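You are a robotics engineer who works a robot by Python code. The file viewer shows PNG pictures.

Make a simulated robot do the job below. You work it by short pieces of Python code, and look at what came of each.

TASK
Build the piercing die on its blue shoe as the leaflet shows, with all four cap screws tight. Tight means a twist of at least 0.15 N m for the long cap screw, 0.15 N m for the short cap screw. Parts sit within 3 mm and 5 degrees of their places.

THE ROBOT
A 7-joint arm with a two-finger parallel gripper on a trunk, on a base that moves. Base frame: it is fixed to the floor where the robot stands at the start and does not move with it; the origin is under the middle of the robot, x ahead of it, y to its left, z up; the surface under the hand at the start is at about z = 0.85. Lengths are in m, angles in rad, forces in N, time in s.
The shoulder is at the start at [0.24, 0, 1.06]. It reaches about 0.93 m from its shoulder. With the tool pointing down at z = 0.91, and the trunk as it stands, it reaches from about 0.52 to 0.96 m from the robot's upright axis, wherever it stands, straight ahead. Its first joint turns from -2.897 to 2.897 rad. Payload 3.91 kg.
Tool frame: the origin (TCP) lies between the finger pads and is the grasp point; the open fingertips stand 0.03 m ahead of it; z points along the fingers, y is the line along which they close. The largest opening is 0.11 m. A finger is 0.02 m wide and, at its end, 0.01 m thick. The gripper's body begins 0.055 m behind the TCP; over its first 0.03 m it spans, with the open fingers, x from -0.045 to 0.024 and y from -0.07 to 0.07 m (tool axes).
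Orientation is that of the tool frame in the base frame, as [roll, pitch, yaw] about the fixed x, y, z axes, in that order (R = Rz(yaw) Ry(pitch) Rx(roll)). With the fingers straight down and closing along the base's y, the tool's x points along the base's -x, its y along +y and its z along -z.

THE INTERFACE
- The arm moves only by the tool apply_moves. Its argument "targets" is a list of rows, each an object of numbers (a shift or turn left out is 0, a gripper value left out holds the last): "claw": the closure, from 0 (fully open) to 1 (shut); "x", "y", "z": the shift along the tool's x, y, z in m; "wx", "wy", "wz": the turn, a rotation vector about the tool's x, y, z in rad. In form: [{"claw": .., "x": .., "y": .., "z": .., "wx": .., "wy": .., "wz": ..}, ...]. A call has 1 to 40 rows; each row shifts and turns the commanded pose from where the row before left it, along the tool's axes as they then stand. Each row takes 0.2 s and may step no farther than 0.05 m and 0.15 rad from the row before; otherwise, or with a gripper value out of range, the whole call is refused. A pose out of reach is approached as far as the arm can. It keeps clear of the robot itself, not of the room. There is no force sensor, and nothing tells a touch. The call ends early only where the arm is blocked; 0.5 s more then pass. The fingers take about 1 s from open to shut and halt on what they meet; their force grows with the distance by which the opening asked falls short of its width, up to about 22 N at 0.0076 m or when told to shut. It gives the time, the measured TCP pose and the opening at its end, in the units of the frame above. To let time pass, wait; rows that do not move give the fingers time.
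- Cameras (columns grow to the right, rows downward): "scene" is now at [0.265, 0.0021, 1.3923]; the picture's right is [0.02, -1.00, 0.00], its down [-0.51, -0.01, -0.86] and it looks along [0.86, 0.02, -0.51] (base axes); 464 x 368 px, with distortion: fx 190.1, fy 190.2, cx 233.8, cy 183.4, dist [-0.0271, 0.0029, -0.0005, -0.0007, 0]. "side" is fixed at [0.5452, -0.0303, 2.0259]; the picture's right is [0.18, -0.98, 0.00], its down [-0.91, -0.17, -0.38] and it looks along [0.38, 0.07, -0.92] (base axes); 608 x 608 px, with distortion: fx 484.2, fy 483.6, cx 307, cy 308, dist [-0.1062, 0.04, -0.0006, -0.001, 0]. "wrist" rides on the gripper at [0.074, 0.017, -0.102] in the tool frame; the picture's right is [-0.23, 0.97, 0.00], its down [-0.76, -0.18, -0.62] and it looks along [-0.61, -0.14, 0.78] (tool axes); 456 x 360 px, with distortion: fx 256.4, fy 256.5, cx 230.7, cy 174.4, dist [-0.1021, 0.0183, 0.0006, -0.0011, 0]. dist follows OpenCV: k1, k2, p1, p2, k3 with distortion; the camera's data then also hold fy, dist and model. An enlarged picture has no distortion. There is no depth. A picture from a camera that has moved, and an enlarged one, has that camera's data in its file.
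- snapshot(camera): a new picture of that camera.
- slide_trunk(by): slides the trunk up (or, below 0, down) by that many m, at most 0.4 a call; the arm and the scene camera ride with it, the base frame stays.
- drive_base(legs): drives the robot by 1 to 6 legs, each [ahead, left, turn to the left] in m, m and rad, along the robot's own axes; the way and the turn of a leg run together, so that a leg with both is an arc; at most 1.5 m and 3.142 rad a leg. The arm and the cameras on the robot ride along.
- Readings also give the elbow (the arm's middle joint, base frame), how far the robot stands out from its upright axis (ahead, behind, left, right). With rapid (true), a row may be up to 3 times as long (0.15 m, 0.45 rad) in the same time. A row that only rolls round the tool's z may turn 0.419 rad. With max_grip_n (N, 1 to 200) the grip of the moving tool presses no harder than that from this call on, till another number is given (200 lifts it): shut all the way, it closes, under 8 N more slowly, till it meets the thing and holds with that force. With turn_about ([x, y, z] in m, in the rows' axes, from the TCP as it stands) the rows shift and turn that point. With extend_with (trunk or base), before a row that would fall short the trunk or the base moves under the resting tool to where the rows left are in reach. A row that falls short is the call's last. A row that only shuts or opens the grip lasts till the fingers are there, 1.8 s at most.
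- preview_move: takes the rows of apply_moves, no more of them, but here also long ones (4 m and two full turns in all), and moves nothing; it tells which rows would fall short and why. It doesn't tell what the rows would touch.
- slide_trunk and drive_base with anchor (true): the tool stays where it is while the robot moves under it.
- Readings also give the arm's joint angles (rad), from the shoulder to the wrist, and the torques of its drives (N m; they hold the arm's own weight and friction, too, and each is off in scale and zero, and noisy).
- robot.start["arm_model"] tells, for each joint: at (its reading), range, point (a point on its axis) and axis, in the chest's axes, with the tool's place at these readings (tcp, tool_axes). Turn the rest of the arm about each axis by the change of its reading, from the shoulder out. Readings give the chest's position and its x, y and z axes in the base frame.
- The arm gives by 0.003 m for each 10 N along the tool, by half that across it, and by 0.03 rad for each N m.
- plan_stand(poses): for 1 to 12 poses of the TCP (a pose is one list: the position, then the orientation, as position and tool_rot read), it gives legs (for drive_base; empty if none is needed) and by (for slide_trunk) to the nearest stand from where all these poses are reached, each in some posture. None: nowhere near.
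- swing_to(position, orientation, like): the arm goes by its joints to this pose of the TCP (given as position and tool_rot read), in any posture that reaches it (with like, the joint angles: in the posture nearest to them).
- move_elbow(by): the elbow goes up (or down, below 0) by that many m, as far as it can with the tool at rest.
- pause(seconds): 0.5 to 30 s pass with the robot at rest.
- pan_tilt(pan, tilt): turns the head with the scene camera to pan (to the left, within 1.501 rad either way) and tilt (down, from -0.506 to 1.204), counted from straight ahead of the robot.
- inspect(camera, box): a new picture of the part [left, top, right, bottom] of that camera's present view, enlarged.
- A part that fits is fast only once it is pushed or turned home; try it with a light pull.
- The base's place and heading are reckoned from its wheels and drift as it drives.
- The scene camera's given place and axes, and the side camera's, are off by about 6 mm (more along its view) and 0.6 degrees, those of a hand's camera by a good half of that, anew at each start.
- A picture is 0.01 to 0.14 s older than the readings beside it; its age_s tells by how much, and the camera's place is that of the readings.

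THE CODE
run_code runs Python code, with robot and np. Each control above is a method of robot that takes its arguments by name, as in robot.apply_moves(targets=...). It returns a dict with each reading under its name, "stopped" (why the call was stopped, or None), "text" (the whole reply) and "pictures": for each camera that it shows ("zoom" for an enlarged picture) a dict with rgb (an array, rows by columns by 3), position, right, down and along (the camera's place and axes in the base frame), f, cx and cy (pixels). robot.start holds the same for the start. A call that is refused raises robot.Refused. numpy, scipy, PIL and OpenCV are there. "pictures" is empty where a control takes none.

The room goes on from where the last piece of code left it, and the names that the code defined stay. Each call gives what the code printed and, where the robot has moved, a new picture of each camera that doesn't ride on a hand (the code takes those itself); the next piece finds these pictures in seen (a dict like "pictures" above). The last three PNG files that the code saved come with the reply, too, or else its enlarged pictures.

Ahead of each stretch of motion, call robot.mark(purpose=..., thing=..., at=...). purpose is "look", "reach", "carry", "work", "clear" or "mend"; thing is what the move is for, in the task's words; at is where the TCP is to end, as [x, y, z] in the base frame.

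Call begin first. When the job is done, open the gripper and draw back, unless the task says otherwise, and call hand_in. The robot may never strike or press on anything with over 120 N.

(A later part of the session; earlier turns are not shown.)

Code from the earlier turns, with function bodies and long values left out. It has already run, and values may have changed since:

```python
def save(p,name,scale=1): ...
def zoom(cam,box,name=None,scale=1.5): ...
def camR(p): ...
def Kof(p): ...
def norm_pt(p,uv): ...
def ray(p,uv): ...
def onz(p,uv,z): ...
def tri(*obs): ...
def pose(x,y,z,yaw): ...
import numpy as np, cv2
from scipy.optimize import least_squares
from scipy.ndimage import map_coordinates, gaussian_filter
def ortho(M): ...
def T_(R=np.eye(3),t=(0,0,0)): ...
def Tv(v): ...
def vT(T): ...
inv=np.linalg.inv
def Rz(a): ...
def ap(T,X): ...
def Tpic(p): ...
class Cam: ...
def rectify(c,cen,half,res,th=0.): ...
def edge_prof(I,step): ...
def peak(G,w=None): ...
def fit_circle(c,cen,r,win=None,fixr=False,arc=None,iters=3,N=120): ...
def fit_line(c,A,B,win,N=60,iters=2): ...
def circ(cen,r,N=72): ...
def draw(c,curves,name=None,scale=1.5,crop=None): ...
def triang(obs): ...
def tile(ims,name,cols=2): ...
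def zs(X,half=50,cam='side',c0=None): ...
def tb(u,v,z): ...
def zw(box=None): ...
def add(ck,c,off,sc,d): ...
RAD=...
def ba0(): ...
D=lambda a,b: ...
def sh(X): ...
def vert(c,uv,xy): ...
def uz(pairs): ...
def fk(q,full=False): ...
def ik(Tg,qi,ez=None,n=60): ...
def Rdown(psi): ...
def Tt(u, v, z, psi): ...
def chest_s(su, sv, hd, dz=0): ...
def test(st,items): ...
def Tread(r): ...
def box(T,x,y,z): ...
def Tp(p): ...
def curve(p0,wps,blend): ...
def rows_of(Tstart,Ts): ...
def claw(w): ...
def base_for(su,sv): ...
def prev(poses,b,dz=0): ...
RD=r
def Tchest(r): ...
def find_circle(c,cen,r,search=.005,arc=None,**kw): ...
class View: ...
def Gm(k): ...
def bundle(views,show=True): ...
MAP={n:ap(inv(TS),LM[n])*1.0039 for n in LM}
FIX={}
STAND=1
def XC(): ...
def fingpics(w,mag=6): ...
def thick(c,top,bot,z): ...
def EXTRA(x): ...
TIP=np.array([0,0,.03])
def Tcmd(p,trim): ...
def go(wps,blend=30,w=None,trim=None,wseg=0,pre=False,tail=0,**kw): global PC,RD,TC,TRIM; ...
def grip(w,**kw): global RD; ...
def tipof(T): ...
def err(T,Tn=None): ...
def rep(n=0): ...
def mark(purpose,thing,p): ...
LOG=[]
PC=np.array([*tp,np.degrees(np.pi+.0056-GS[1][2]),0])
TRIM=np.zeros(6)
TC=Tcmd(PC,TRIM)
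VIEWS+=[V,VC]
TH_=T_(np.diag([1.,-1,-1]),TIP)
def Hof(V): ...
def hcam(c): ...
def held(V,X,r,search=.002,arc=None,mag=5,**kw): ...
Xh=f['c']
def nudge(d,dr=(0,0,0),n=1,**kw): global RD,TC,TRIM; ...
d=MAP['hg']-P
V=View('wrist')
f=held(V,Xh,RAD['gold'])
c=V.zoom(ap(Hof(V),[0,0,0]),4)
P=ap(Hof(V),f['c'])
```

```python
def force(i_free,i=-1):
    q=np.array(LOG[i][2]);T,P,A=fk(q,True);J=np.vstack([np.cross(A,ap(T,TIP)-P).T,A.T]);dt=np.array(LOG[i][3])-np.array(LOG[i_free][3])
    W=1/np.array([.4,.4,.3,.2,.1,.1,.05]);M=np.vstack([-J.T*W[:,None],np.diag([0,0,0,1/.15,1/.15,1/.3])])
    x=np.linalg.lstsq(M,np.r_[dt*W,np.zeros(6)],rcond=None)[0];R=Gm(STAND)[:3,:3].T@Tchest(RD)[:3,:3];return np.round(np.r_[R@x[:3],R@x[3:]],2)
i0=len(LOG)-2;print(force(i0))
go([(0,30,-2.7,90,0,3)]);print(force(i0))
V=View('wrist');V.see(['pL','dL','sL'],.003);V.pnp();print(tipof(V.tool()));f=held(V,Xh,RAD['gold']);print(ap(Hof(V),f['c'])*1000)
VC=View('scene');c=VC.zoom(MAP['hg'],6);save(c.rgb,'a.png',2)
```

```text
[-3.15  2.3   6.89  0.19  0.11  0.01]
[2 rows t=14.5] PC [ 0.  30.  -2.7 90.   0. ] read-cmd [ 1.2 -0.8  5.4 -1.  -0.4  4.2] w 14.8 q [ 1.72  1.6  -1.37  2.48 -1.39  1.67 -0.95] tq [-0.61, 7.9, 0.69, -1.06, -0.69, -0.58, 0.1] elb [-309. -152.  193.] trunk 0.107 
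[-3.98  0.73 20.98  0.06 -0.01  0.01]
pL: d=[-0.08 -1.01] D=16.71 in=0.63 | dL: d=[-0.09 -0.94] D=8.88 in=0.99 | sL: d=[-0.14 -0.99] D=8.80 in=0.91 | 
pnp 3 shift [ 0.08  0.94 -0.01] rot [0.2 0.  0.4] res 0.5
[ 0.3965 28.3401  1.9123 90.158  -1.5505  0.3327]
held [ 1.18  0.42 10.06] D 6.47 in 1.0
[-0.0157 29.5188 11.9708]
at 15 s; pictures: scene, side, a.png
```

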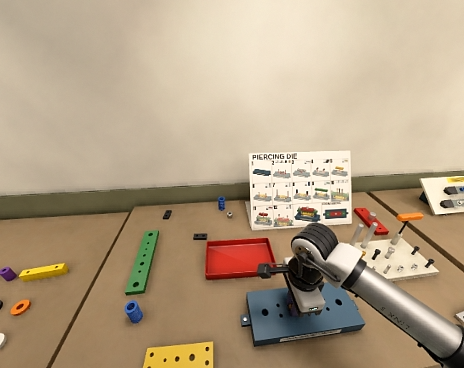

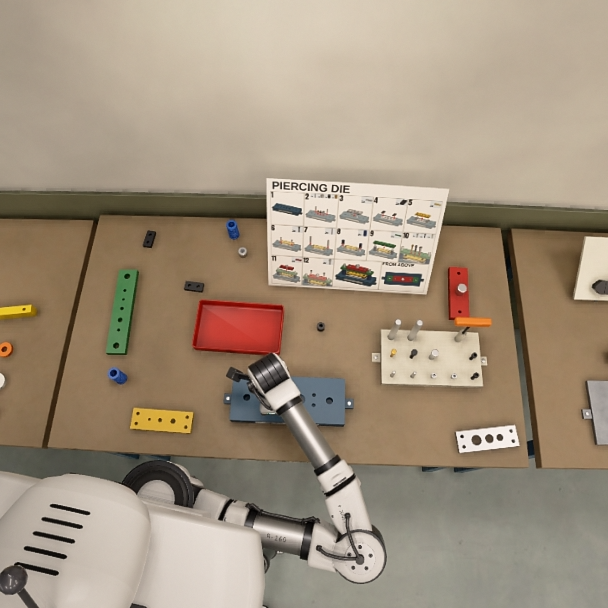

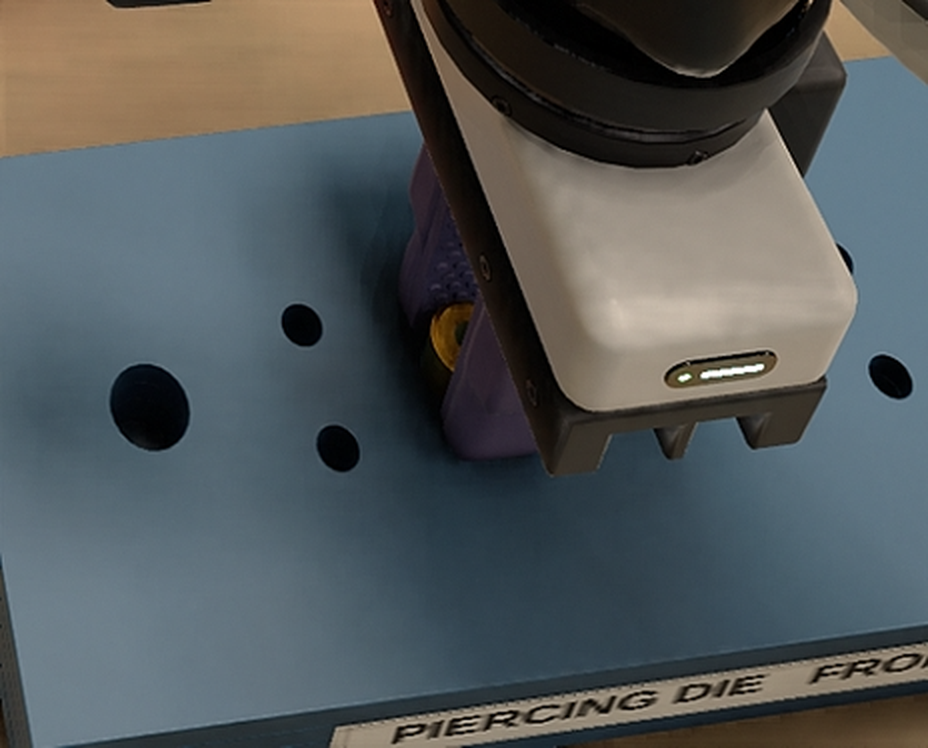

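```python
go([(0,30,7,90,0,5)]);print(force(i0))
V=View('wrist');V.see(['pL','dL','sL'],.003);V.pnp();print(tipof(V.tool()));f=held(V,Xh,RAD['gold']);print(ap(Hof(V),f['c'])*1000)
```

```text
[2 rows t=15.3] PC [ 0. 30.  7. 90.  0.] read-cmd [ 0.9  0.1 -1.6  5.   0.6  6.2] w 14.8 q [ 1.72  1.61 -1.36  2.47 -1.38  1.67 -0.95] tq [-0.69, 9.91, 6.71, -1.92, -0.59, -0.44, 0.13] elb [-309. -154.  195.] trunk 0.107 
[-3.01  0.13 -0.72  0.16  0.02  0.03]
pL: d=[ 0.59 -0.3 ] D=16.73 in=0.68 | dL: d=[ 0.56 -0.15] D=8.91 in=0.93 | sL: d=[ 0.59 -0.2 ] D=8.77 in=0.93 | 
pnp 3 shift [-0.53  0.28  0.36] rot [ 0.1 -0.1  0.3] res 0.36
[ 0.6858 28.6106  4.6603 90.2334 -0.0128  2.8797]
held [ 1.18  0.43 10.06] D 6.47 in 1.0
[ 0.2543 29.7633 14.7211]
at 15 s; pictures: scene, side, 168_zoom.png, 169_zoom.png, 170_zoom.png
```

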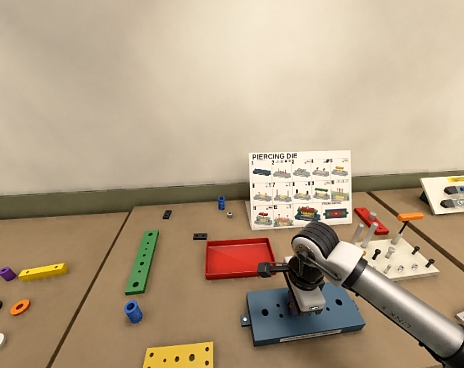

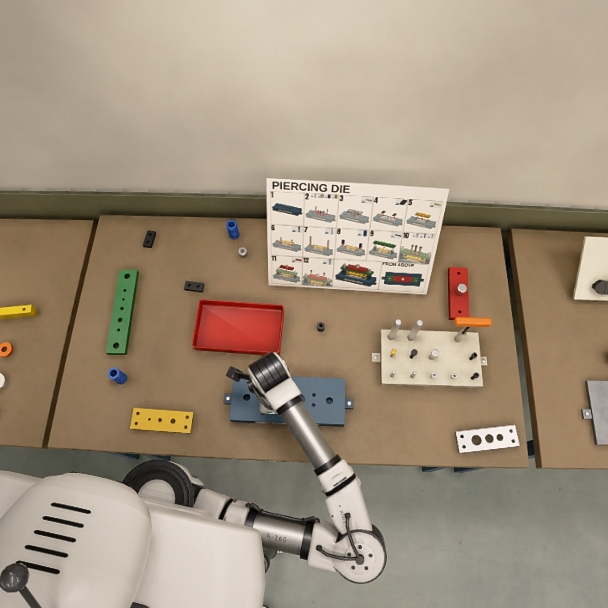

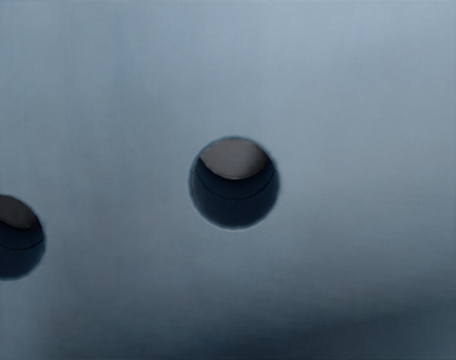

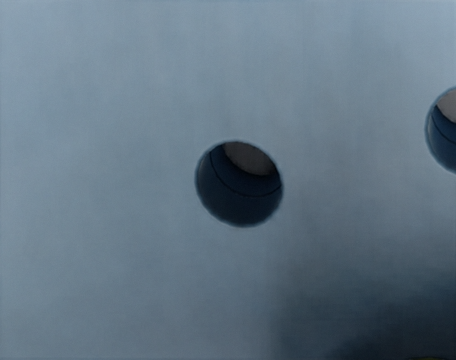

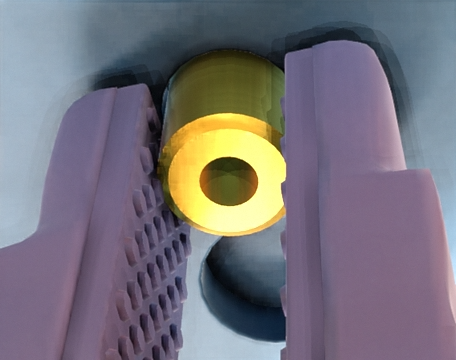

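```python
go([(0,30,2.3,90,0,5)])
mark('clear','gold die button',(0,30,45,90,0))
grip(44)
s=MAP['silver']*1000
mark('reach','silver die button',(s[0],s[1],-24,90,0))
go([(0,30,50,90,0),(s[0],s[1],50,90,0),(s[0],s[1],3,90,0,30)],blend=[25,35],trim=[0,0,.001,0,0,0])
MAP['silver'][2]=-.015
V=View('wrist');o=V.see(['silver','fspr','B1','B2'],.004);save(V.p,'a.png',2);print(tipof(V.tool()))
VC=View('scene');VC.see(list(FIX),.002,minin=.8);VC.pnp()
MAP['goldS']=np.array([0,.03,.012]);RAD['goldS']=RAD['gold'];VC.see(['goldS'],.002)
VS2=View('side');VS2.see(['goldS'],.002)
def tri2(n,views):
    obs=[(v.cams[0],v.cams[0].n2p(v.obs[n][0])) for v in views if n in v.obs];X,e=triang(obs);print(n,np.round(X*1000,2),np.round(e*1000,2));return X
if 'goldS' in VC.obs and 'goldS' in VS2.obs: tri2('goldS',[VC,VS2])
```

```text
[1 rows t=15.7] PC [ 0.  30.   2.3 90.   0. ] read-cmd [ 0.3 -0.3 -0.   3.   0.6  6.2] w 14.8 q [ 1.72  1.6  -1.37  2.48 -1.39  1.67 -0.95] tq [-0.62, 9.29, 5.35, -1.73, -0.61, -0.72, 0.11] elb [-309. -152.  195.] trunk 0.107 
[1 rows t=16.5] PC [ 0.  30.   2.3 90.   0. ] read-cmd [ 0.6 -0.2 -0.   3.   0.6  6.2] w 43.9 q [ 1.72  1.6  -1.37  2.48 -1.39  1.67 -0.95] tq [0.3, 9.16, 5.26, -0.97, 0.04, -0.01, 0.08] elb [-309. -152.  195.] trunk 0.107 
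[14 rows t=19.7] PC [402.5 147.    3.   90.    0. ] read-cmd [ 1.1  1.2 -1.4  3.   1.6  6.2] w 44.0 q [ 0.5   1.69 -1.58  1.12 -1.46  1.61 -1.1 ] tq [0.47, 16.65, 7.01, -0.67, -0.02, -0.11, 0.1] elb [ 68.  14. 220.] trunk 0.107 
silver: d=[-2.35 -0.48] D=12.55 in=0.98 | fspr: d=[-1.87 -0.56] D=17.62 in=0.97 | 
[402.6056 149.7176   3.5397  90.2652  -3.9447   1.9783]
pL FAIL (np.float64(0.42), np.float64(18.2)) | pR: d=[ 0.18 -0.02] D=16.53 in=1.00 | dL FAIL (np.float64(0.72), np.float64(8.0)) | dR: d=[ 0.19 -0.05] D=8.61 in=1.00 | sL FAIL (np.float64(0.69), np.float64(9.4)) | sR: d=[ 0.17 -0.04] D=8.59 in=1.00 | hg FAIL (np.float64(0.61), np.float64(16.6)) | hb FAIL (np.float64(0.7), np.float64(21.9)) | hs FAIL (np.float64(0.68), np.float64(24.6)) | 
pnp 3 shift [-0.11  0.03 -0.03] rot [-0.1  0.   0. ] res 0.06
goldS: d=[1.86 0.48] D=7.06 in=0.68 | 
goldS: d=[0.3 0.1] D=6.43 in=1.00 | 
goldS [ 0.83 30.42 12.71] [0.76 0.76]
at 20 s; pictures: scene, side, a.png
```

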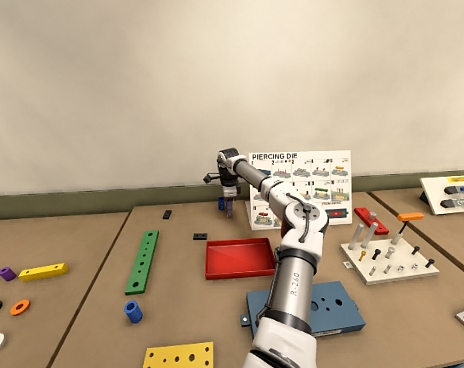

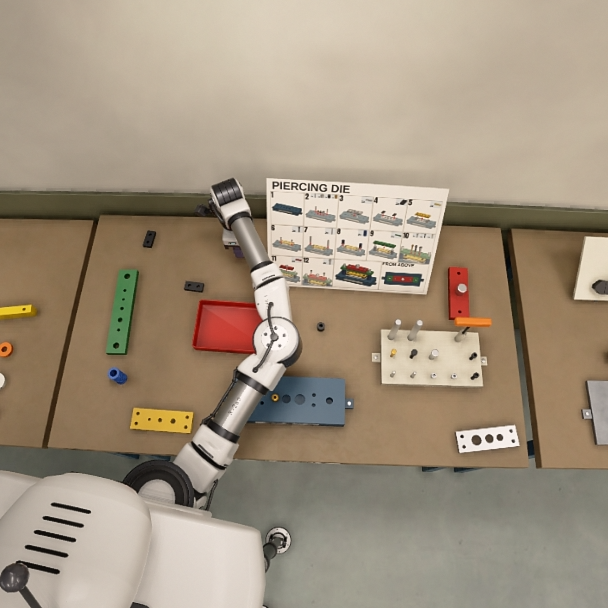

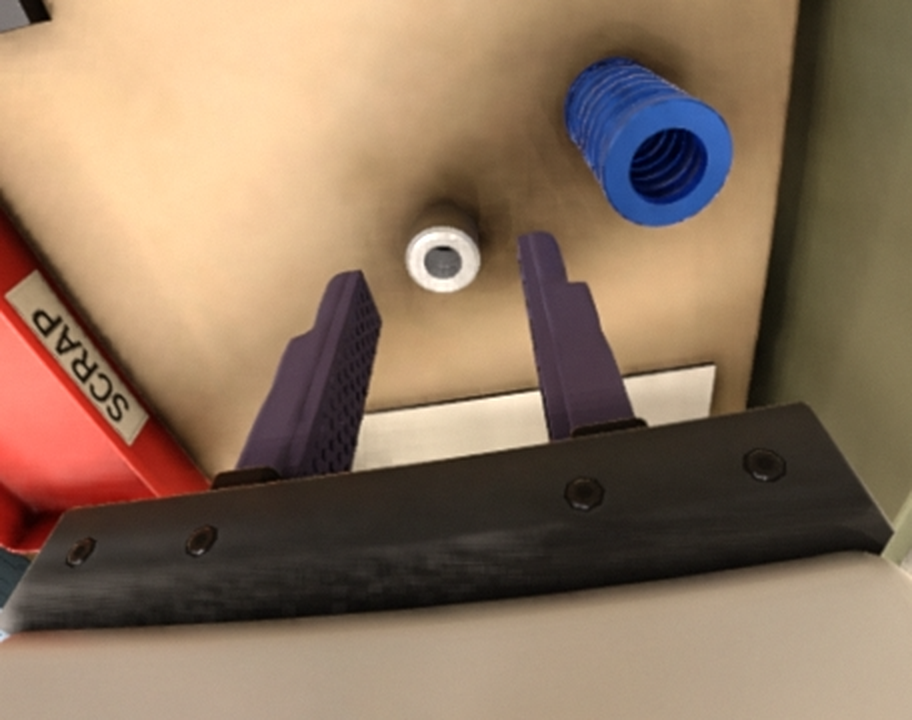

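```python
open('mot3.py','w').write('''
def learn(V):
    e=err(V.tool(),TC);ERRS.append((STAND,PC.copy(),e));return e
def dtrim(p):
    E=[(np.linalg.norm((q-np.array(p[:5],float))*[1,1,1,1.5,1]),e) for s,q,e in ERRS if s==STAND]
    if not E: return np.zeros(6)
    w=np.array([1/(d+25)**3 for d,e in E]);e=(np.array([e for d,e in E])*w[:,None]).sum(0)/w.sum();e[3:5]=0
    return -e
def ztip_now():
    return ap(inv(Gm(STAND))@Tread(RD),TIP)[2]
def look(lms,search=.004,pic=None,**kw):
    V=View('wrist');V.o=V.see(lms,search,**kw)
    if V.obs: V.pnp()
    print('tip',np.round(tipof(V.tool()),2))
    if pic: save(V.p,pic,2)
    return V
def fixtrim(V,yaw=True):
    e=err(V.tool());e[3:5]=0
    if not yaw: e[5]=0
    return TRIM-e
SHOE=['pL','dL','sL','hg','hb','hs','dR','sR','pR']
''')
exec(open('mot3.py').read())
ERRS=[(1,np.array([0,30,15,90,0.]),np.array([1.2,.8,-2.1,0,0,3])/1000)]
V.pnp();learn(V);s=MAP['silver']*1000
go([(s[0],s[1],-24.5,90,0,15)],trim=fixtrim(V),early=True)
V=look(['silver','fspr']);z1=[V.tool()[2,3]-.03,ztip_now()]
grip(0);z1+=[ztip_now()]
V=look(['fspr']);z1+=[V.tool()[2,3]-.03];print(np.array(z1)*1000)
f=held(V,[0,0,-.015-np.mean(z1)],RAD['silver']);Xh=f['c']
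if abs(RD['gripper_width']-.023)<.004:
    mark('carry','silver die button',(0,-28,2,90,0))
    g=PC.copy();t=(Xh[1]*1000,-28-Xh[0]*1000,16,90,0)
    go([(g[0],g[1],40,90,0),(t[0],t[1],50,90,0),t+(25,)],blend=[35,25],trim=dtrim(t))
    V=look(['pL','dL','sL','hb','goldS'],pic='a.png')
    f=held(V,Xh,RAD['silver']);print(ap(Hof(V),f['c'])*1000)
```

```text
pnp 2 shift [ 2.1   0.23 -0.9 ] rot [-0.9  1.  -1.2] res 0.28
[3 rows t=20.7] PC [402.5 147.  -24.5  90.    0. ] read-cmd [ 2.9 -0.3 -0.7  2.   1.6  3.4] w 44.0 q [ 0.51  1.66 -1.6   1.14 -1.48  1.58 -1.09] tq [0.12, 16.63, 7.08, -0.57, 0.05, -0.07, 0.13] elb [ 67.  10. 208.] trunk 0.107 
silver: d=[-1.55 -1.28] D=12.68 in=0.96 | fspr: d=[-0.32 -1.29] D=17.90 in=0.99 | 
pnp 2 shift [ 1.13  0.36 -1.91] rot [-1.2  0.9 -1.5] res 0.34
tip [402.74 145.67 -24.57  89.83  -3.93  -0.67]
[1 rows t=21.5] PC [402.5 147.  -24.5  90.    0. ] read-cmd [ 2.8 -0.3 -0.6  2.   1.6  3.4] w 22.8 q [ 0.51  1.66 -1.6   1.14 -1.48  1.58 -1.09] tq [0.01, 16.65, 7.19, -0.82, 0.08, -0.04, 0.08] elb [ 67.  10. 208.] trunk 0.107 
fspr: d=[-0.28 -1.32] D=17.90 in=0.97 | 
pnp 1 shift [ 0.45  1.12 -0.38] rot [ 0.1  0.  -0. ] res 0.01
tip [401.92 146.63 -23.04  89.73  -3.25   0.46]
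[-24.5724 -23.8822 -23.7822 -23.0386]
held [0.89 0.41 8.82] D 12.56 in 0.9
[15 rows t=24.9] PC [  0.41 -28.89  16.    90.     0.  ] read-cmd [ 0.8 -0.7  0.1  2.   1.6  0.2] w 22.8 q [ 1.81  1.67 -1.37  2.36 -1.35  1.64 -1.15] tq [-0.15, 9.93, 6.97, -1.2, 0.1, -0.08, 0.13] elb [-339. -142.  222.] trunk 0.107 
hb: d=[-0.98 -1.12] D=20.97 in=1.00 | goldS: d=[-0.86 -1.07] D=6.52 in=1.00 | 
pnp 2 shift [ 0.71  1.02 -0.22] rot [ 0.6  1.5 -0.7] res 0.73
tip [  0.32 -28.4   18.19  89.83  -1.14   1.69]
held [0.89 0.41 8.82] D 12.44 in 1.0
[ -0.0828 -27.5258  27.0143]
at 25 s; pictures: scene, side, a.png
```

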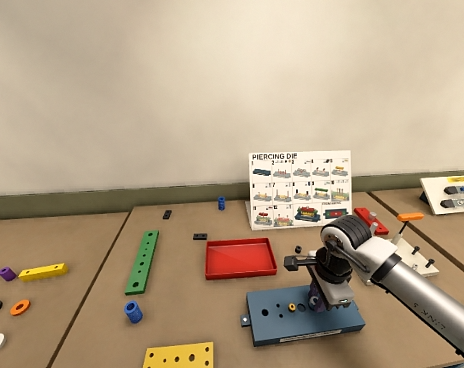

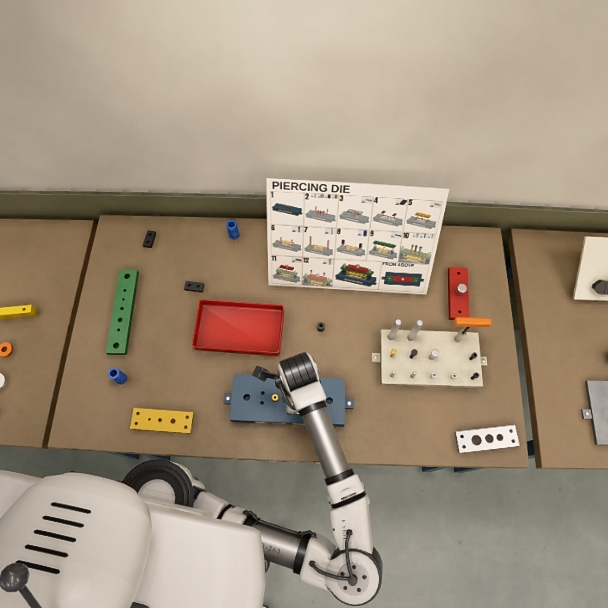

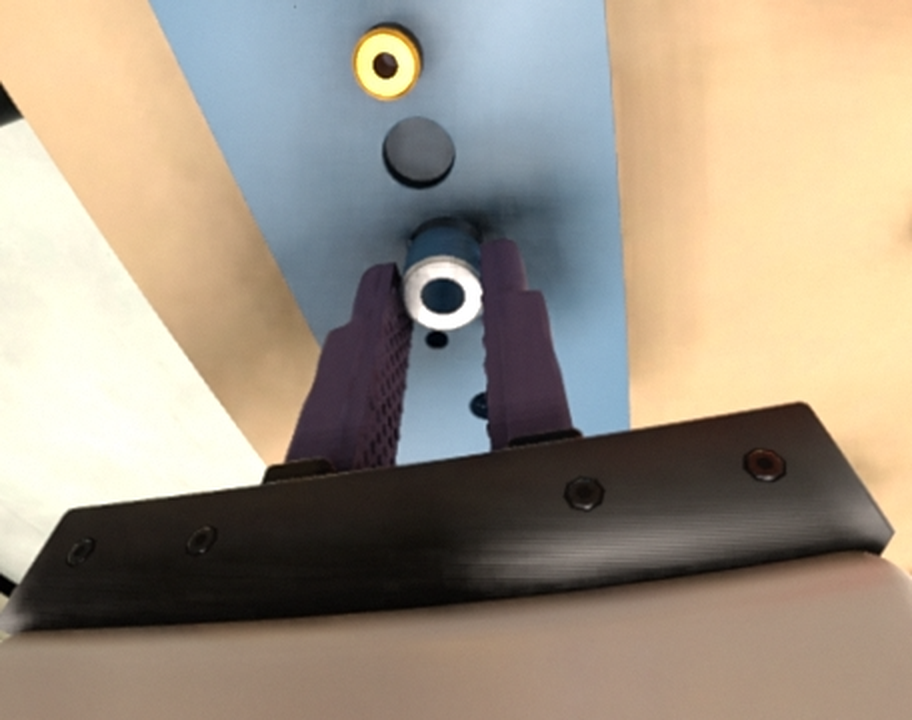

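```python
learn(V);Xh=f['c'];P=ap(Hof(V),Xh);i0=len(LOG)-1
def lower(dz,d=(0,0),speed=6,yaw=0.,**kw):
    p=PC.copy();p[2]-=dz
    return go([tuple(p)+(speed,)],trim=TRIM+np.r_[d[0],d[1],0,0,0,yaw],early=True,**kw)
mark('work','silver die button',(0,-28,3,90,0))
lower(P[2]*1000-12+2,(MAP['hs']-P)[:2]);print(force(i0))
V=look(['pL','dL','sL','hb','goldS'],pic='a.png');f=held(V,Xh,RAD['silver']);P=ap(Hof(V),f['c']);print(P*1000)
if P[2]<.0135:
    mark('clear','silver die button',(0,-28,45,90,0));grip(42)
    s=MAP['black']*1000;t=(s[0],s[1],3,90,0)
    mark('reach','black die button',(s[0],s[1],-24,90,0))
    go([(PC[0],PC[1],45,90,0),(s[0],s[1],45,90,0),t+(30,)],blend=[25,35],trim=dtrim(t))
    V=look(['black'],pic='b.png')
```

```text
[3 rows t=25.8] PC [  0.41 -28.89  -1.01  90.     0.  ] read-cmd [ 1.  -0.7  2.4  2.  -0.6  0.2] w 22.8 q [ 1.81  1.66 -1.41  2.36 -1.4   1.62 -1.15] tq [-0.46, 8.73, 4.04, -0.95, 0.08, -0.14, 0.11] elb [-340. -145.  212.] trunk 0.107 
[-0.68  0.38  9.5  -0.07 -0.07 -0.02]
hb: d=[ 0.85 -0.5 ] D=20.67 in=1.00 | goldS: d=[ 1.04 -0.77] D=6.45 in=1.00 | 
pnp 2 shift [-0.83  0.95  1.47] rot [ 0.5  1.6 -1. ] res 0.91
tip [  0.71 -29.23   3.24  89.93  -3.01   0.01]
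held [0.79 0.44 8.82] D 12.45 in 1.0
[  0.2922 -28.446   12.0578]
[1 rows t=26.6] PC [  0.41 -28.89  -1.01  90.     0.  ] read-cmd [ 1.8  1.3  1.   1.  -0.6  0.2] w 41.9 q [ 1.81  1.66 -1.41  2.37 -1.4   1.62 -1.15] tq [0.2, 9.26, 4.9, -0.8, 0.01, -0.06, 0.15] elb [-340. -145.  212.] trunk 0.107 
[10 rows t=29.0] PC [193.91 -72.51   3.    90.     0.  ] read-cmd [ 1.4  0.8 -0.5  2.   1.6 -0.7] w 42.1 q [ 1.3   1.69 -1.51  1.75 -1.44  1.61 -1.26] tq [0.52, 13.02, 8.18, -0.73, 0.0, -0.1, 0.14] elb [-155. -154.  221.] trunk 0.107 
black: d=[-0.44  0.22] D=9.49 in=1.00 | 
pnp 1 shift [ 0.43 -0.2   0.03] rot [-0.   0.1  0. ] res 0.01
tip [194.64 -72.11   3.98  89.74  -2.8    1.52]
at 29 s; pictures: scene, side, a.png, b.png
```

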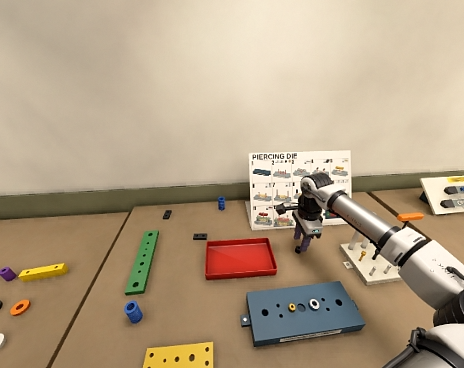

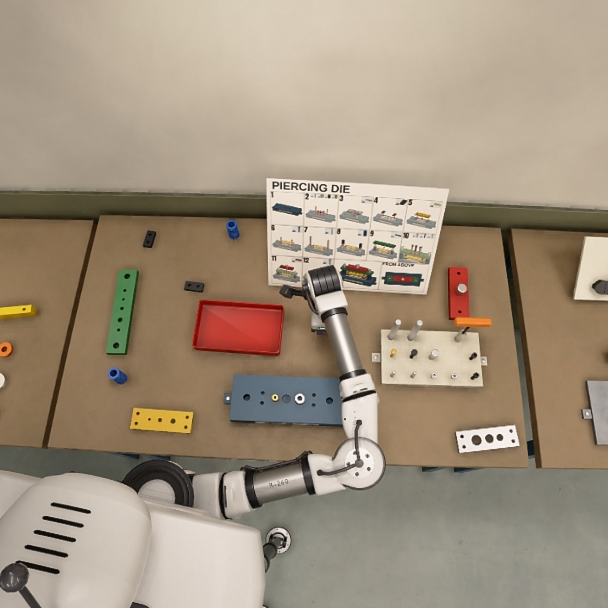

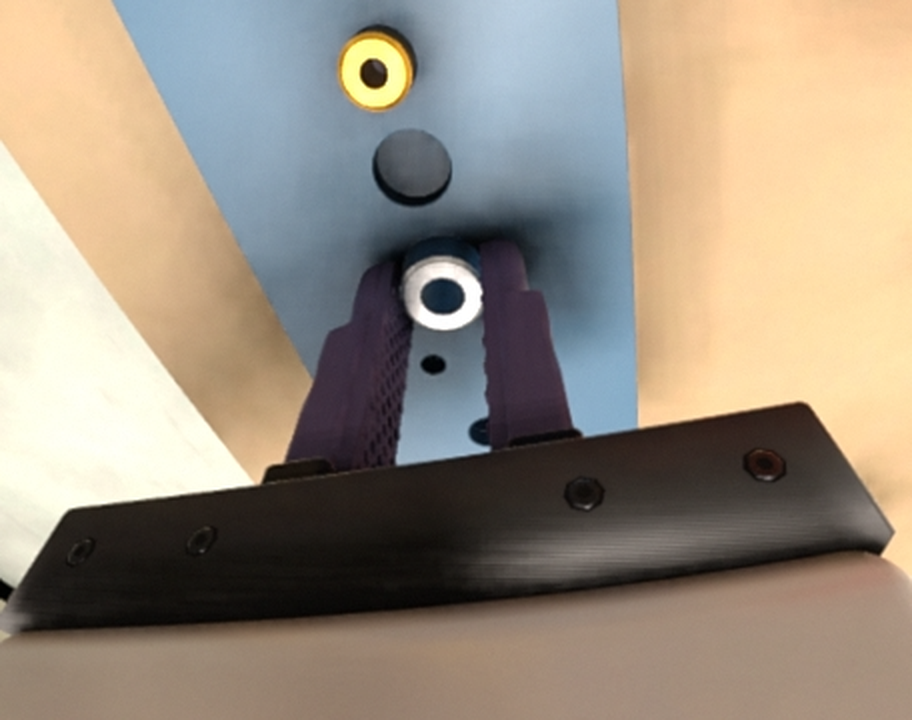

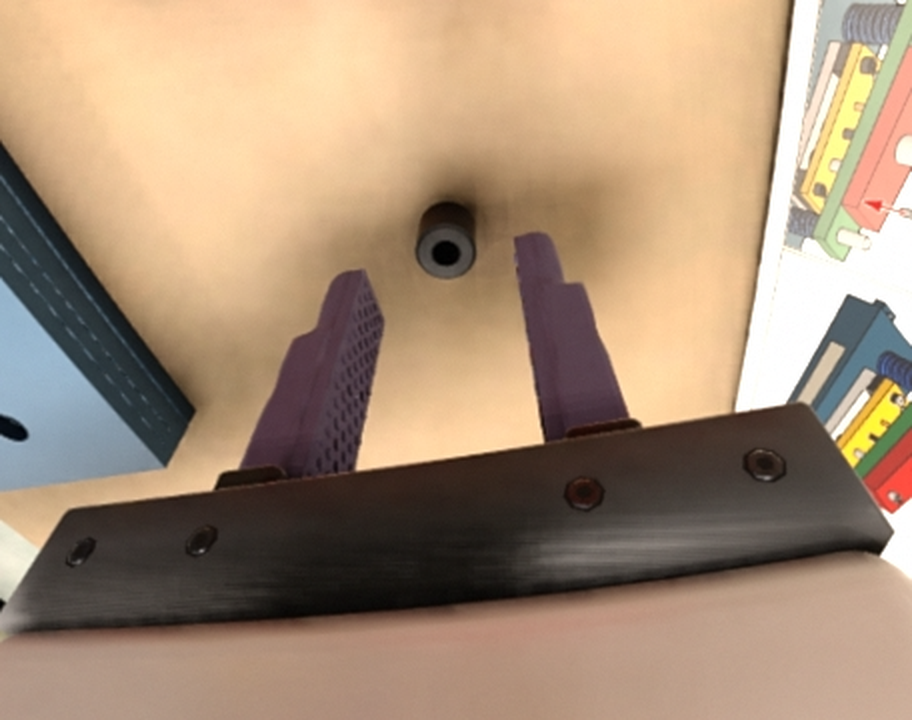

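```python
MAP['silverS']=np.array([0,-.028,.012]);RAD['silverS']=RAD['silver']
VC=View('scene');VC.see(list(FIX)+['goldS','silverS'],.002,minin=.85,quiet=True);VC.pnp([n for n in FIX if n not in('hg','hs')])
VS2=View('side');VS2.see(['goldS','silverS'],.002)
for n in['goldS','silverS']: MAP[n]=tri2(n,[VC,VS2])
learn(V);s=MAP['black']*1000
go([(s[0],s[1],-24.5,90,0,15)],trim=fixtrim(V),early=True)
V=look(['black']);z1=[V.tool()[2,3]-.03,ztip_now()]
grip(0);z1+=[ztip_now()]
V=look([]);z1+=[V.tool()[2,3]-.03];print(np.array(z1)*1000)
f=held(V,[0,0,-.015-np.mean(z1)],RAD['black']);Xh=f['c']
if abs(RD['gripper_width']-.019)<.004:
    mark('carry','black die button',(0,4,2,90,0))
    g=PC.copy();t=(Xh[1]*1000,4-Xh[0]*1000,27,90,0)
    go([(g[0],g[1],42,90,0),(t[0],t[1],46,90,0),t+(25,)],blend=[35,15],trim=dtrim(t))
    V=look(['pL','dL','sL','goldS'],pic='a.png')
    f=held(V,Xh,RAD['black']);print(ap(Hof(V),f['c'])*1000)
```

```text
pnp 7 shift [-0.11  0.09  0.19] rot [-0.1  0.1  0. ] res 0.17
goldS: d=[0.31 0.1 ] D=6.36 in=1.00 | silverS: d=[ 0.41 -0.15] D=12.37 in=1.00 | 
goldS [ 0.21 30.06 12.28] [0.05 0.05]
silverS [  0.31 -28.17  12.25] [0.05 0.05]
[3 rows t=30.0] PC [193.91 -72.51 -24.5   90.     0.  ] read-cmd [ 1.2 -0.3 -1.4  1.   0.6  2.7] w 42.1 q [ 1.3   1.66 -1.56  1.76 -1.48  1.57 -1.26] tq [0.04, 13.12, 8.26, -0.59, 0.05, -0.01, 0.11] elb [-158. -152.  211.] trunk 0.107 
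black: d=[0.83 0.1 ] D=9.46 in=1.00 | 
pnp 1 shift [-0.78 -0.    0.15] rot [-0.  -0.1 -0. ] res 0.01
tip [194.02 -73.55 -26.01  90.12  -1.83   1.46]
[1 rows t=31.0] PC [193.91 -72.51 -24.5   90.     0.  ] read-cmd [ 1.1 -0.2 -1.3  1.   0.6  2.7] w 18.8 q [ 1.3   1.66 -1.56  1.76 -1.48  1.57 -1.26] tq [-0.01, 13.15, 8.18, -0.76, 0.1, -0.01, 0.1] elb [-158. -152.  211.] trunk 0.107 

tip [194.78 -73.44 -26.16  90.13  -1.5    1.43]
[-26.0087 -25.9823 -25.8823 -26.162 ]
held [ 0.95  0.3  11.01] D 9.48 in 1.0
[10 rows t=33.5] PC [ 0.3   3.05 27.   90.    0.  ] read-cmd [ 2.4  0.1 -0.3  2.   0.6 -2.1] w 18.8 q [ 1.78  1.7  -1.34  2.41 -1.3   1.62 -1.05] tq [0.17, 9.81, 6.53, -1.41, 0.14, -0.01, 0.15] elb [-329. -148.  234.] trunk 0.107 
dL: d=[ 0.15 -0.77] D=8.93 in=0.88 | sL: d=[ 0.15 -0.77] D=8.84 in=0.92 | goldS: d=[ 0.23 -0.74] D=6.47 in=1.00 | 
pnp 3 shift [-0.21  0.77  0.13] rot [ 0.  -0.1  1. ] res 0.41
tip [ 1.34  2.6  26.76 89.71 -2.35  3.12]
held [ 0.94  0.3  11.01] D 9.48 in 1.0
[ 1.0692  3.5061 37.7721]
at 33 s; pictures: scene, side, a.png
```

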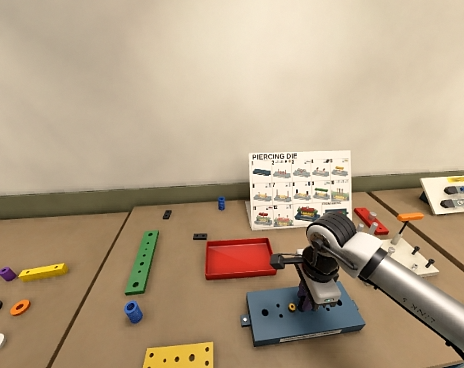

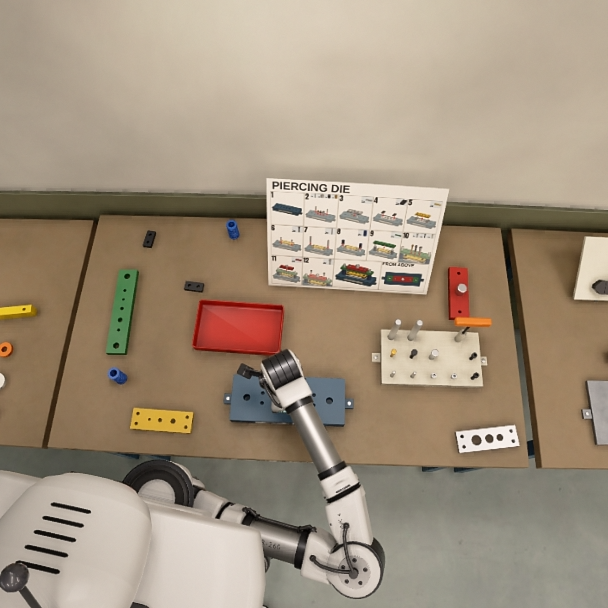

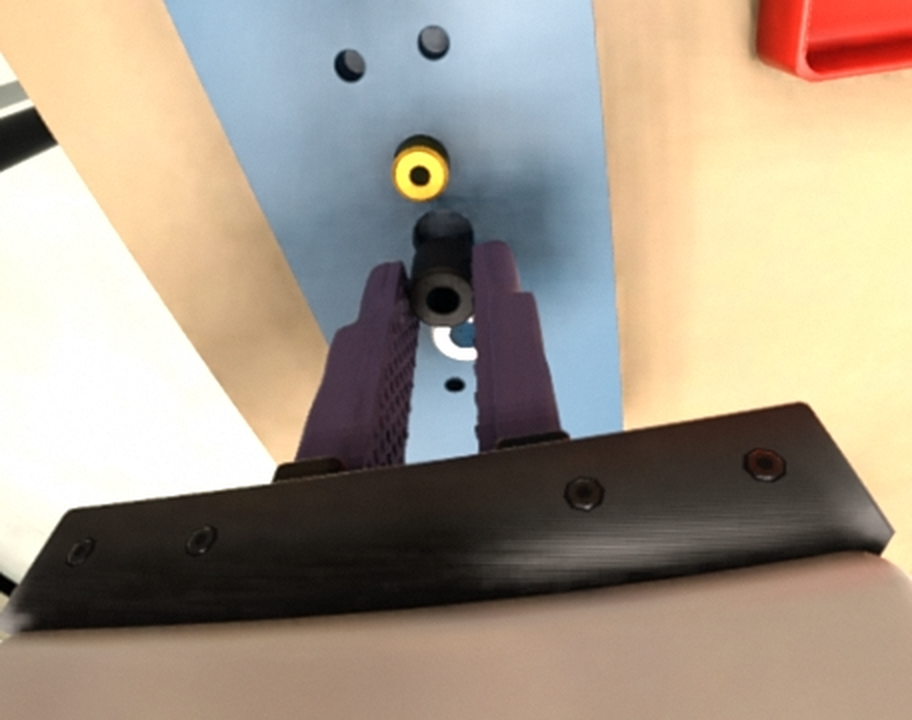

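```python
learn(V);Xh=f['c'];P=ap(Hof(V),Xh);i0=len(LOG)-1
mark('work','black die button',(0,4,1,90,0))
lower(P[2]*1000-12+1.5,(MAP['hb']-P)[:2],speed=7);print(force(i0))
V=look(['pL','dL','sL','goldS'],pic='a.png');f=held(V,Xh,RAD['black']);P=ap(Hof(V),f['c']);print(P*1000)
if P[2]<.0135:
    mark('clear','black die button',(0,4,45,90,0));grip(32)
    s=MAP['dw1']*1000;t=(s[0],s[1],38,90,0)
    mark('reach','dowel',(s[0],s[1],1,90,0))
    go([(PC[0],PC[1],55,90,0),(s[0],s[1],58,90,0),t+(30,)],blend=[30,20],trim=dtrim(t))
    V=look([],pic='b.png');c=V.zoom(MAP['dw1']-[0,0,.012],4)
    draw(c,[circ(MAP['dw1'],.003),circ(MAP['dw1']*[1,1,0]+[0,0,-.015],.0045)],'c.png',2)
```

```text
[5 rows t=34.8] PC [ 0.3   3.05 -0.27 90.    0.  ] read-cmd [ 2.2 -0.7  1.   0.   0.6 -2.1] w 18.8 q [ 1.78  1.68 -1.41  2.43 -1.38  1.6  -1.05] tq [-0.25, 9.45, 4.81, -0.96, 0.23, 0.07, 0.0] elb [-330. -147.  222.] trunk 0.107 
[ 0.09 -0.    5.38 -0.02 -0.07 -0.15]
dL: d=[ 0.02 -1.11] D=9.01 in=0.89 | sL: d=[-0.09 -1.15] D=8.88 in=0.83 | goldS: d=[ 0.02 -1.23] D=6.51 in=1.00 | 
pnp 3 shift [-0.08  1.05 -0.39] rot [ 0.1 -0.3  0.9] res 0.28
tip [ 0.12  3.45  1.87 89.75 -0.39 -0.55]
held [ 0.93  0.3  11.01] D 9.48 in 1.0
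[-0.1764  4.386  12.8801]
[1 rows t=35.5] PC [ 0.3   3.05 -0.27 90.    0.  ] read-cmd [ 2.2 -0.4  1.   0.   0.6 -2.1] w 31.9 q [ 1.78  1.68 -1.41  2.43 -1.38  1.6  -1.04] tq [-0.1, 9.09, 4.28, -1.14, -0.04, -0.02, 0.07] elb [-330. -147.  222.] trunk 0.107 
[11 rows t=38.2] PC [  69.98 -249.77   38.     90.      0.  ] read-cmd [ 3.5  0.2 -1.4  2.   0.6 -2.6] w 32.0 q [ 1.62  1.68 -1.44  1.58 -1.46  1.7  -1.74] tq [-0.27, 13.7, 7.83, -0.91, -0.01, -0.07, 0.15] elb [-275. -157.  223.] trunk 0.107 

tip [  71.03 -250.87   38.25   89.81   -3.4     0.45]
at 38 s; pictures: scene, side, a.png, b.png, c.png
```

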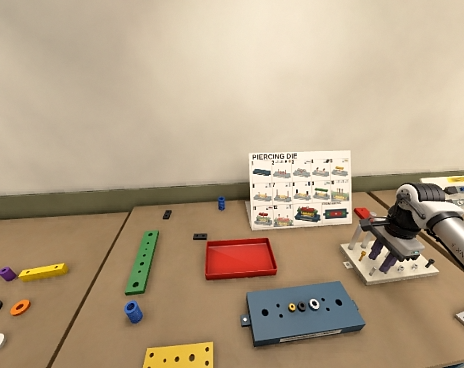

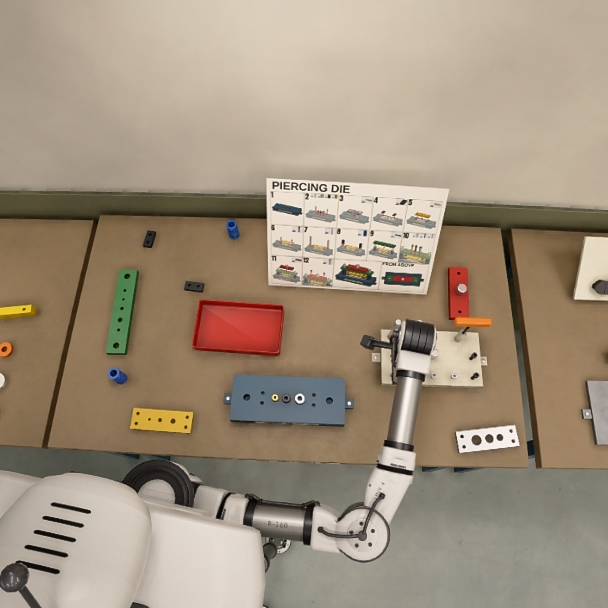

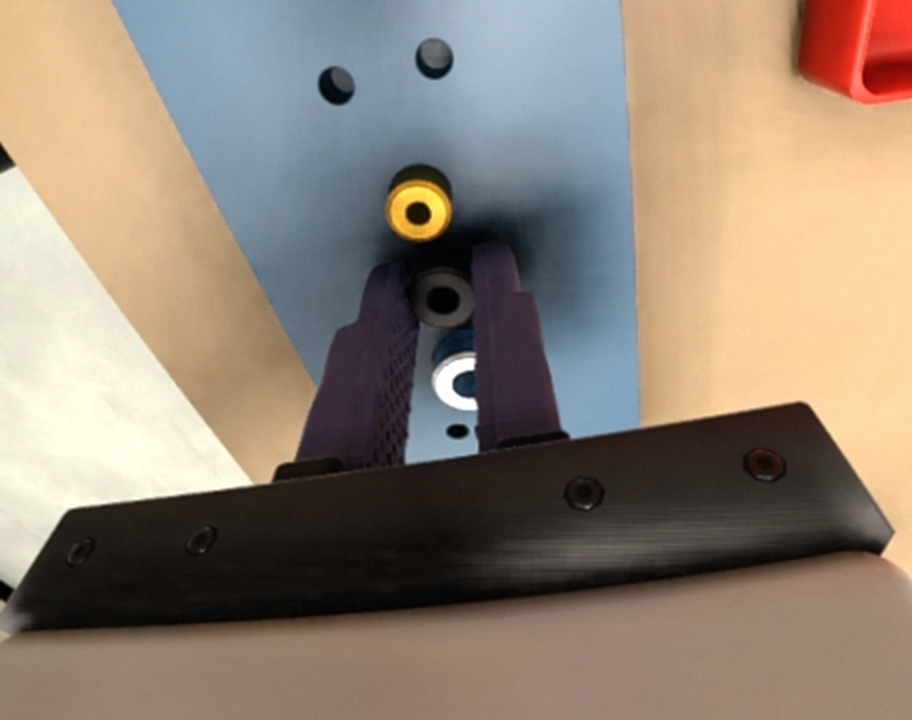

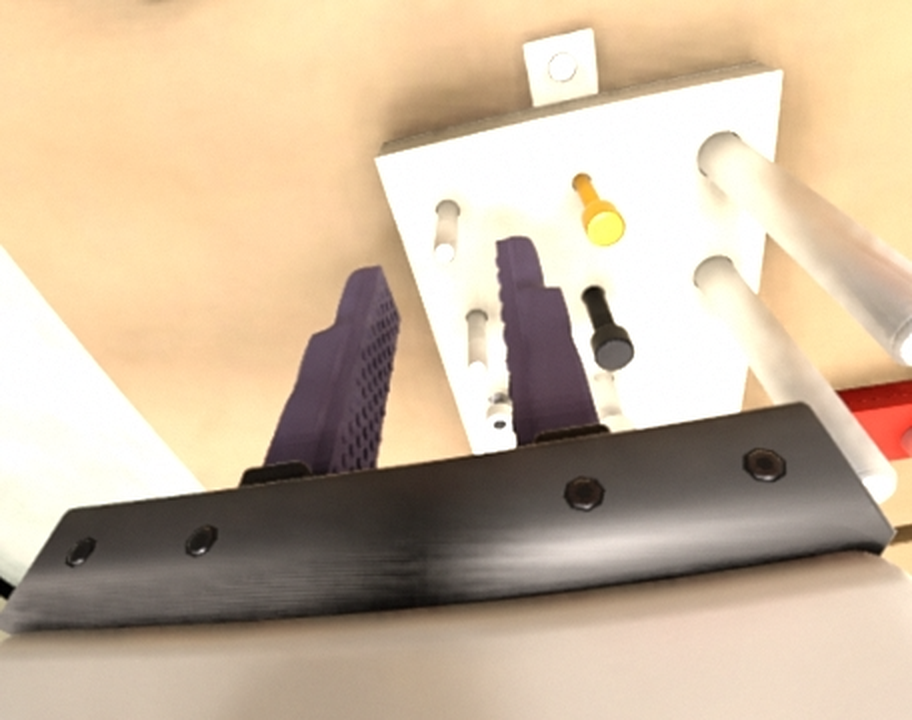

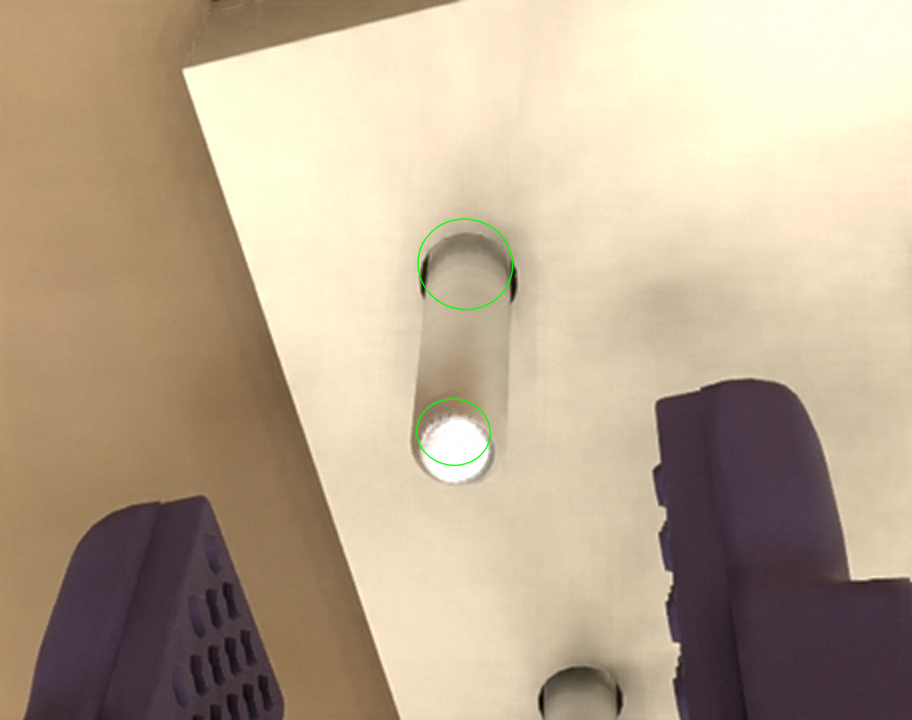

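```python
open('vis2.py','w').write('''
def meas_edges(c,cu,win):
    uv=c.proj(cu);t=np.gradient(uv,axis=0);t/=np.linalg.norm(t,axis=1)[:,None]+1e-12;n=np.stack([-t[:,1],t[:,0]],1)
    if c._g is None: c._g=gaussian_filter(c.rgb.astype(float),(0.6,0.6,0))
    s=np.arange(-win,win+.5,.5);I=0
    for k in(-1.5,0,1.5):
        Q=uv[:,None]+t[:,None]*k+n[:,None]*s[None,:,None]
        I=I+np.stack([map_coordinates(c._g[...,ch],[Q[...,1],Q[...,0]],order=1,cval=np.nan) for ch in range(3)],-1)/3
    G=edge_prof(I,1);i,m=peak(G,np.exp(-.5*(s/win)**2)[None]);ok=(m>.5)&~np.isnan(I).any((1,2))
    return uv+n*(s[0]+i*.5)[:,None],n,ok,m
def fit_model(items,x0,sig,wins=(10,5,3),name=None,scale=1.6,verbose=True):
    """items: list of (cam, fun(x)->list of curves). x in m / rad with prior sig."""
    x0=np.array(x0,float);x=x0.copy();sig=np.array(sig,float)
    for win in wins:
        M=[[meas_edges(c,cu,win) for cu in fun(x)] for c,fun in items]
        def f(x):
            r=[]
            for (c,fun),ms in zip(items,M):
                for cu,(q,n,ok,m) in zip(fun(x),ms): r.append(((c.proj(cu)-q)*n).sum(1)[ok]/1.0)
            return np.r_[np.concatenate(r),(x-x0)/sig*2]
        o=least_squares(f,x,x_scale=np.minimum(sig,.001),loss='cauchy',f_scale=max(.6,win/5));x=o.x
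    r=o.fun[:-len(x)];tot=sum(len(ok) for ms in M for q,n,ok,m in ms)
    if verbose: print('fit',np.round(x*1000,2),'inl',round((np.abs(r)<1.2).sum()/tot,2))
    if name:
        ims=[]
        for (c,fun),ms in zip(items,M):
            im=draw(c,fun(x),scale=scale)
            for q,n,ok,m in ms:
                for p in q[ok]: cv2.circle(im,tuple(int(round((a+.5)*scale-.5)) for a in p),1,(255,0,0),-1)
            ims.append(im)
        tile(ims,name,min(2,len(ims)))
    return x
def seg(A,B,N=20): return np.array(A,float)+(np.array(B,float)-np.array(A,float))*np.linspace(0,1,N)[:,None]
def arcp(cen,r,a0,a1,N=24):
    th=np.linspace(a0,a1,N);return np.array(cen,float)+r*np.stack([np.cos(th),np.sin(th),0*th],-1)
def azim(c,X): d=c.T[:3,3]-np.asarray(X);return np.arctan2(d[1],d[0])
def cyl_sides(c,A,B,r,N=20,which=(1,-1)):
    A=np.array(A,float);B=np.array(B,float);a=(B-A)/np.linalg.norm(B-A);d=c.T[:3,3]-A;d-=a*(d@a);L=np.linalg.norm(d);d/=L;e=np.cross(a,d);k=r/L
    return [seg(A+r*(k*d+s*np.sqrt(1-k*k)*e),B+r*(k*d+s*np.sqrt(1-k*k)*e),N) for s in which]
def near_arc(c,X,r,half=1.2,N=24): a=azim(c,X);return arcp(X,r,a-half,a+half,N)
def far_arc(c,X,r,half=1.2,N=24): a=azim(c,X)+np.pi;return arcp(X,r,a-half,a+half,N)
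''')
exec(open('vis2.py').read())
MAP['blackS']=np.array([0,.004,.012]);RAD['blackS']=RAD['black']
VC=View('scene');VC.see(list(FIX)+['blackS','goldS','silverS'],.002,minin=.85,quiet=True);VC.pnp([n for n in FIX if n not in('hg','hs','hb')])
VS2=View('side');VS2.see(['blackS','goldS','silverS'],.002)
for n in['goldS','silverS','blackS']: MAP[n]=tri2(n,[VC,VS2])
def pin_on_rack(c,X,r,ztop,ch=.001):
    def fun(x):
        B=np.array([x[0],x[1],-.015]);A=np.array([x[0]+x[2],x[1]+x[3],ztop])
        return cyl_sides(c,B+(A-B)*.15,B+(A-B)*.9,r)+[far_arc(c,A,r-ch,1.0),near_arc(c,[x[0],x[1],-.015],r+.0005,1.7)]
    return fun
x=fit_model([(c,pin_on_rack(c,MAP['dw1'],.004,.019))],[.0701,-.2512,0,0],[.002,.002,.0004,.0004],name='a.png',scale=2)
for n in['dw1','dw2','rFL','rBL','rFR','rBR','pg','pb','ps','post1','post2','sh1','sh2','lg1','lg2','holder']: print(n,np.round(MAP[n]*1000,2),end='; ')
```

```text
pnp 6 shift [-0.08  0.12  0.05] rot [-0.1 -0.  -0.1] res 0.09
blackS: d=[-0.09  0.31] D=9.43 in=1.00 | goldS: d=[0.04 0.02] D=6.35 in=1.00 | silverS: d=[0.02 0.02] D=12.34 in=1.00 | 
goldS [ 0.22 30.06 12.24] [0.04 0.04]
silverS [  0.29 -28.18  12.23] [0.05 0.05]
blackS [-0.18  4.28 12.28] [0.04 0.04]
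fit [  70.   -251.16   -0.05   -0.22] inl 0.9
dw1 [  69.98 -249.77   18.95]; dw2 [  69.97 -299.84   18.95]; rFL [  50.33 -224.8   -14.94]; rBL [ 189.79 -225.37  -14.94]; rFR [  50.51 -474.92  -14.94]; rBR [ 190.29 -474.99  -14.94]; pg [ 120.15 -249.83   24.82]; pb [ 120.34 -299.98   24.82]; ps [ 120.32 -350.08   24.82]; post1 [ 170.06 -250.01   93.57]; post2 [ 169.88 -299.75   93.57]; sh1 [  69.78 -349.24    3.05]; sh2 [  69.25 -399.14    3.05]; lg1 [  69.76 -449.6    17.36]; lg2 [ 119.45 -449.09   17.36]; holder [ 170.22 -420.75   33.98];
at 38 s; pictures: a.png
```

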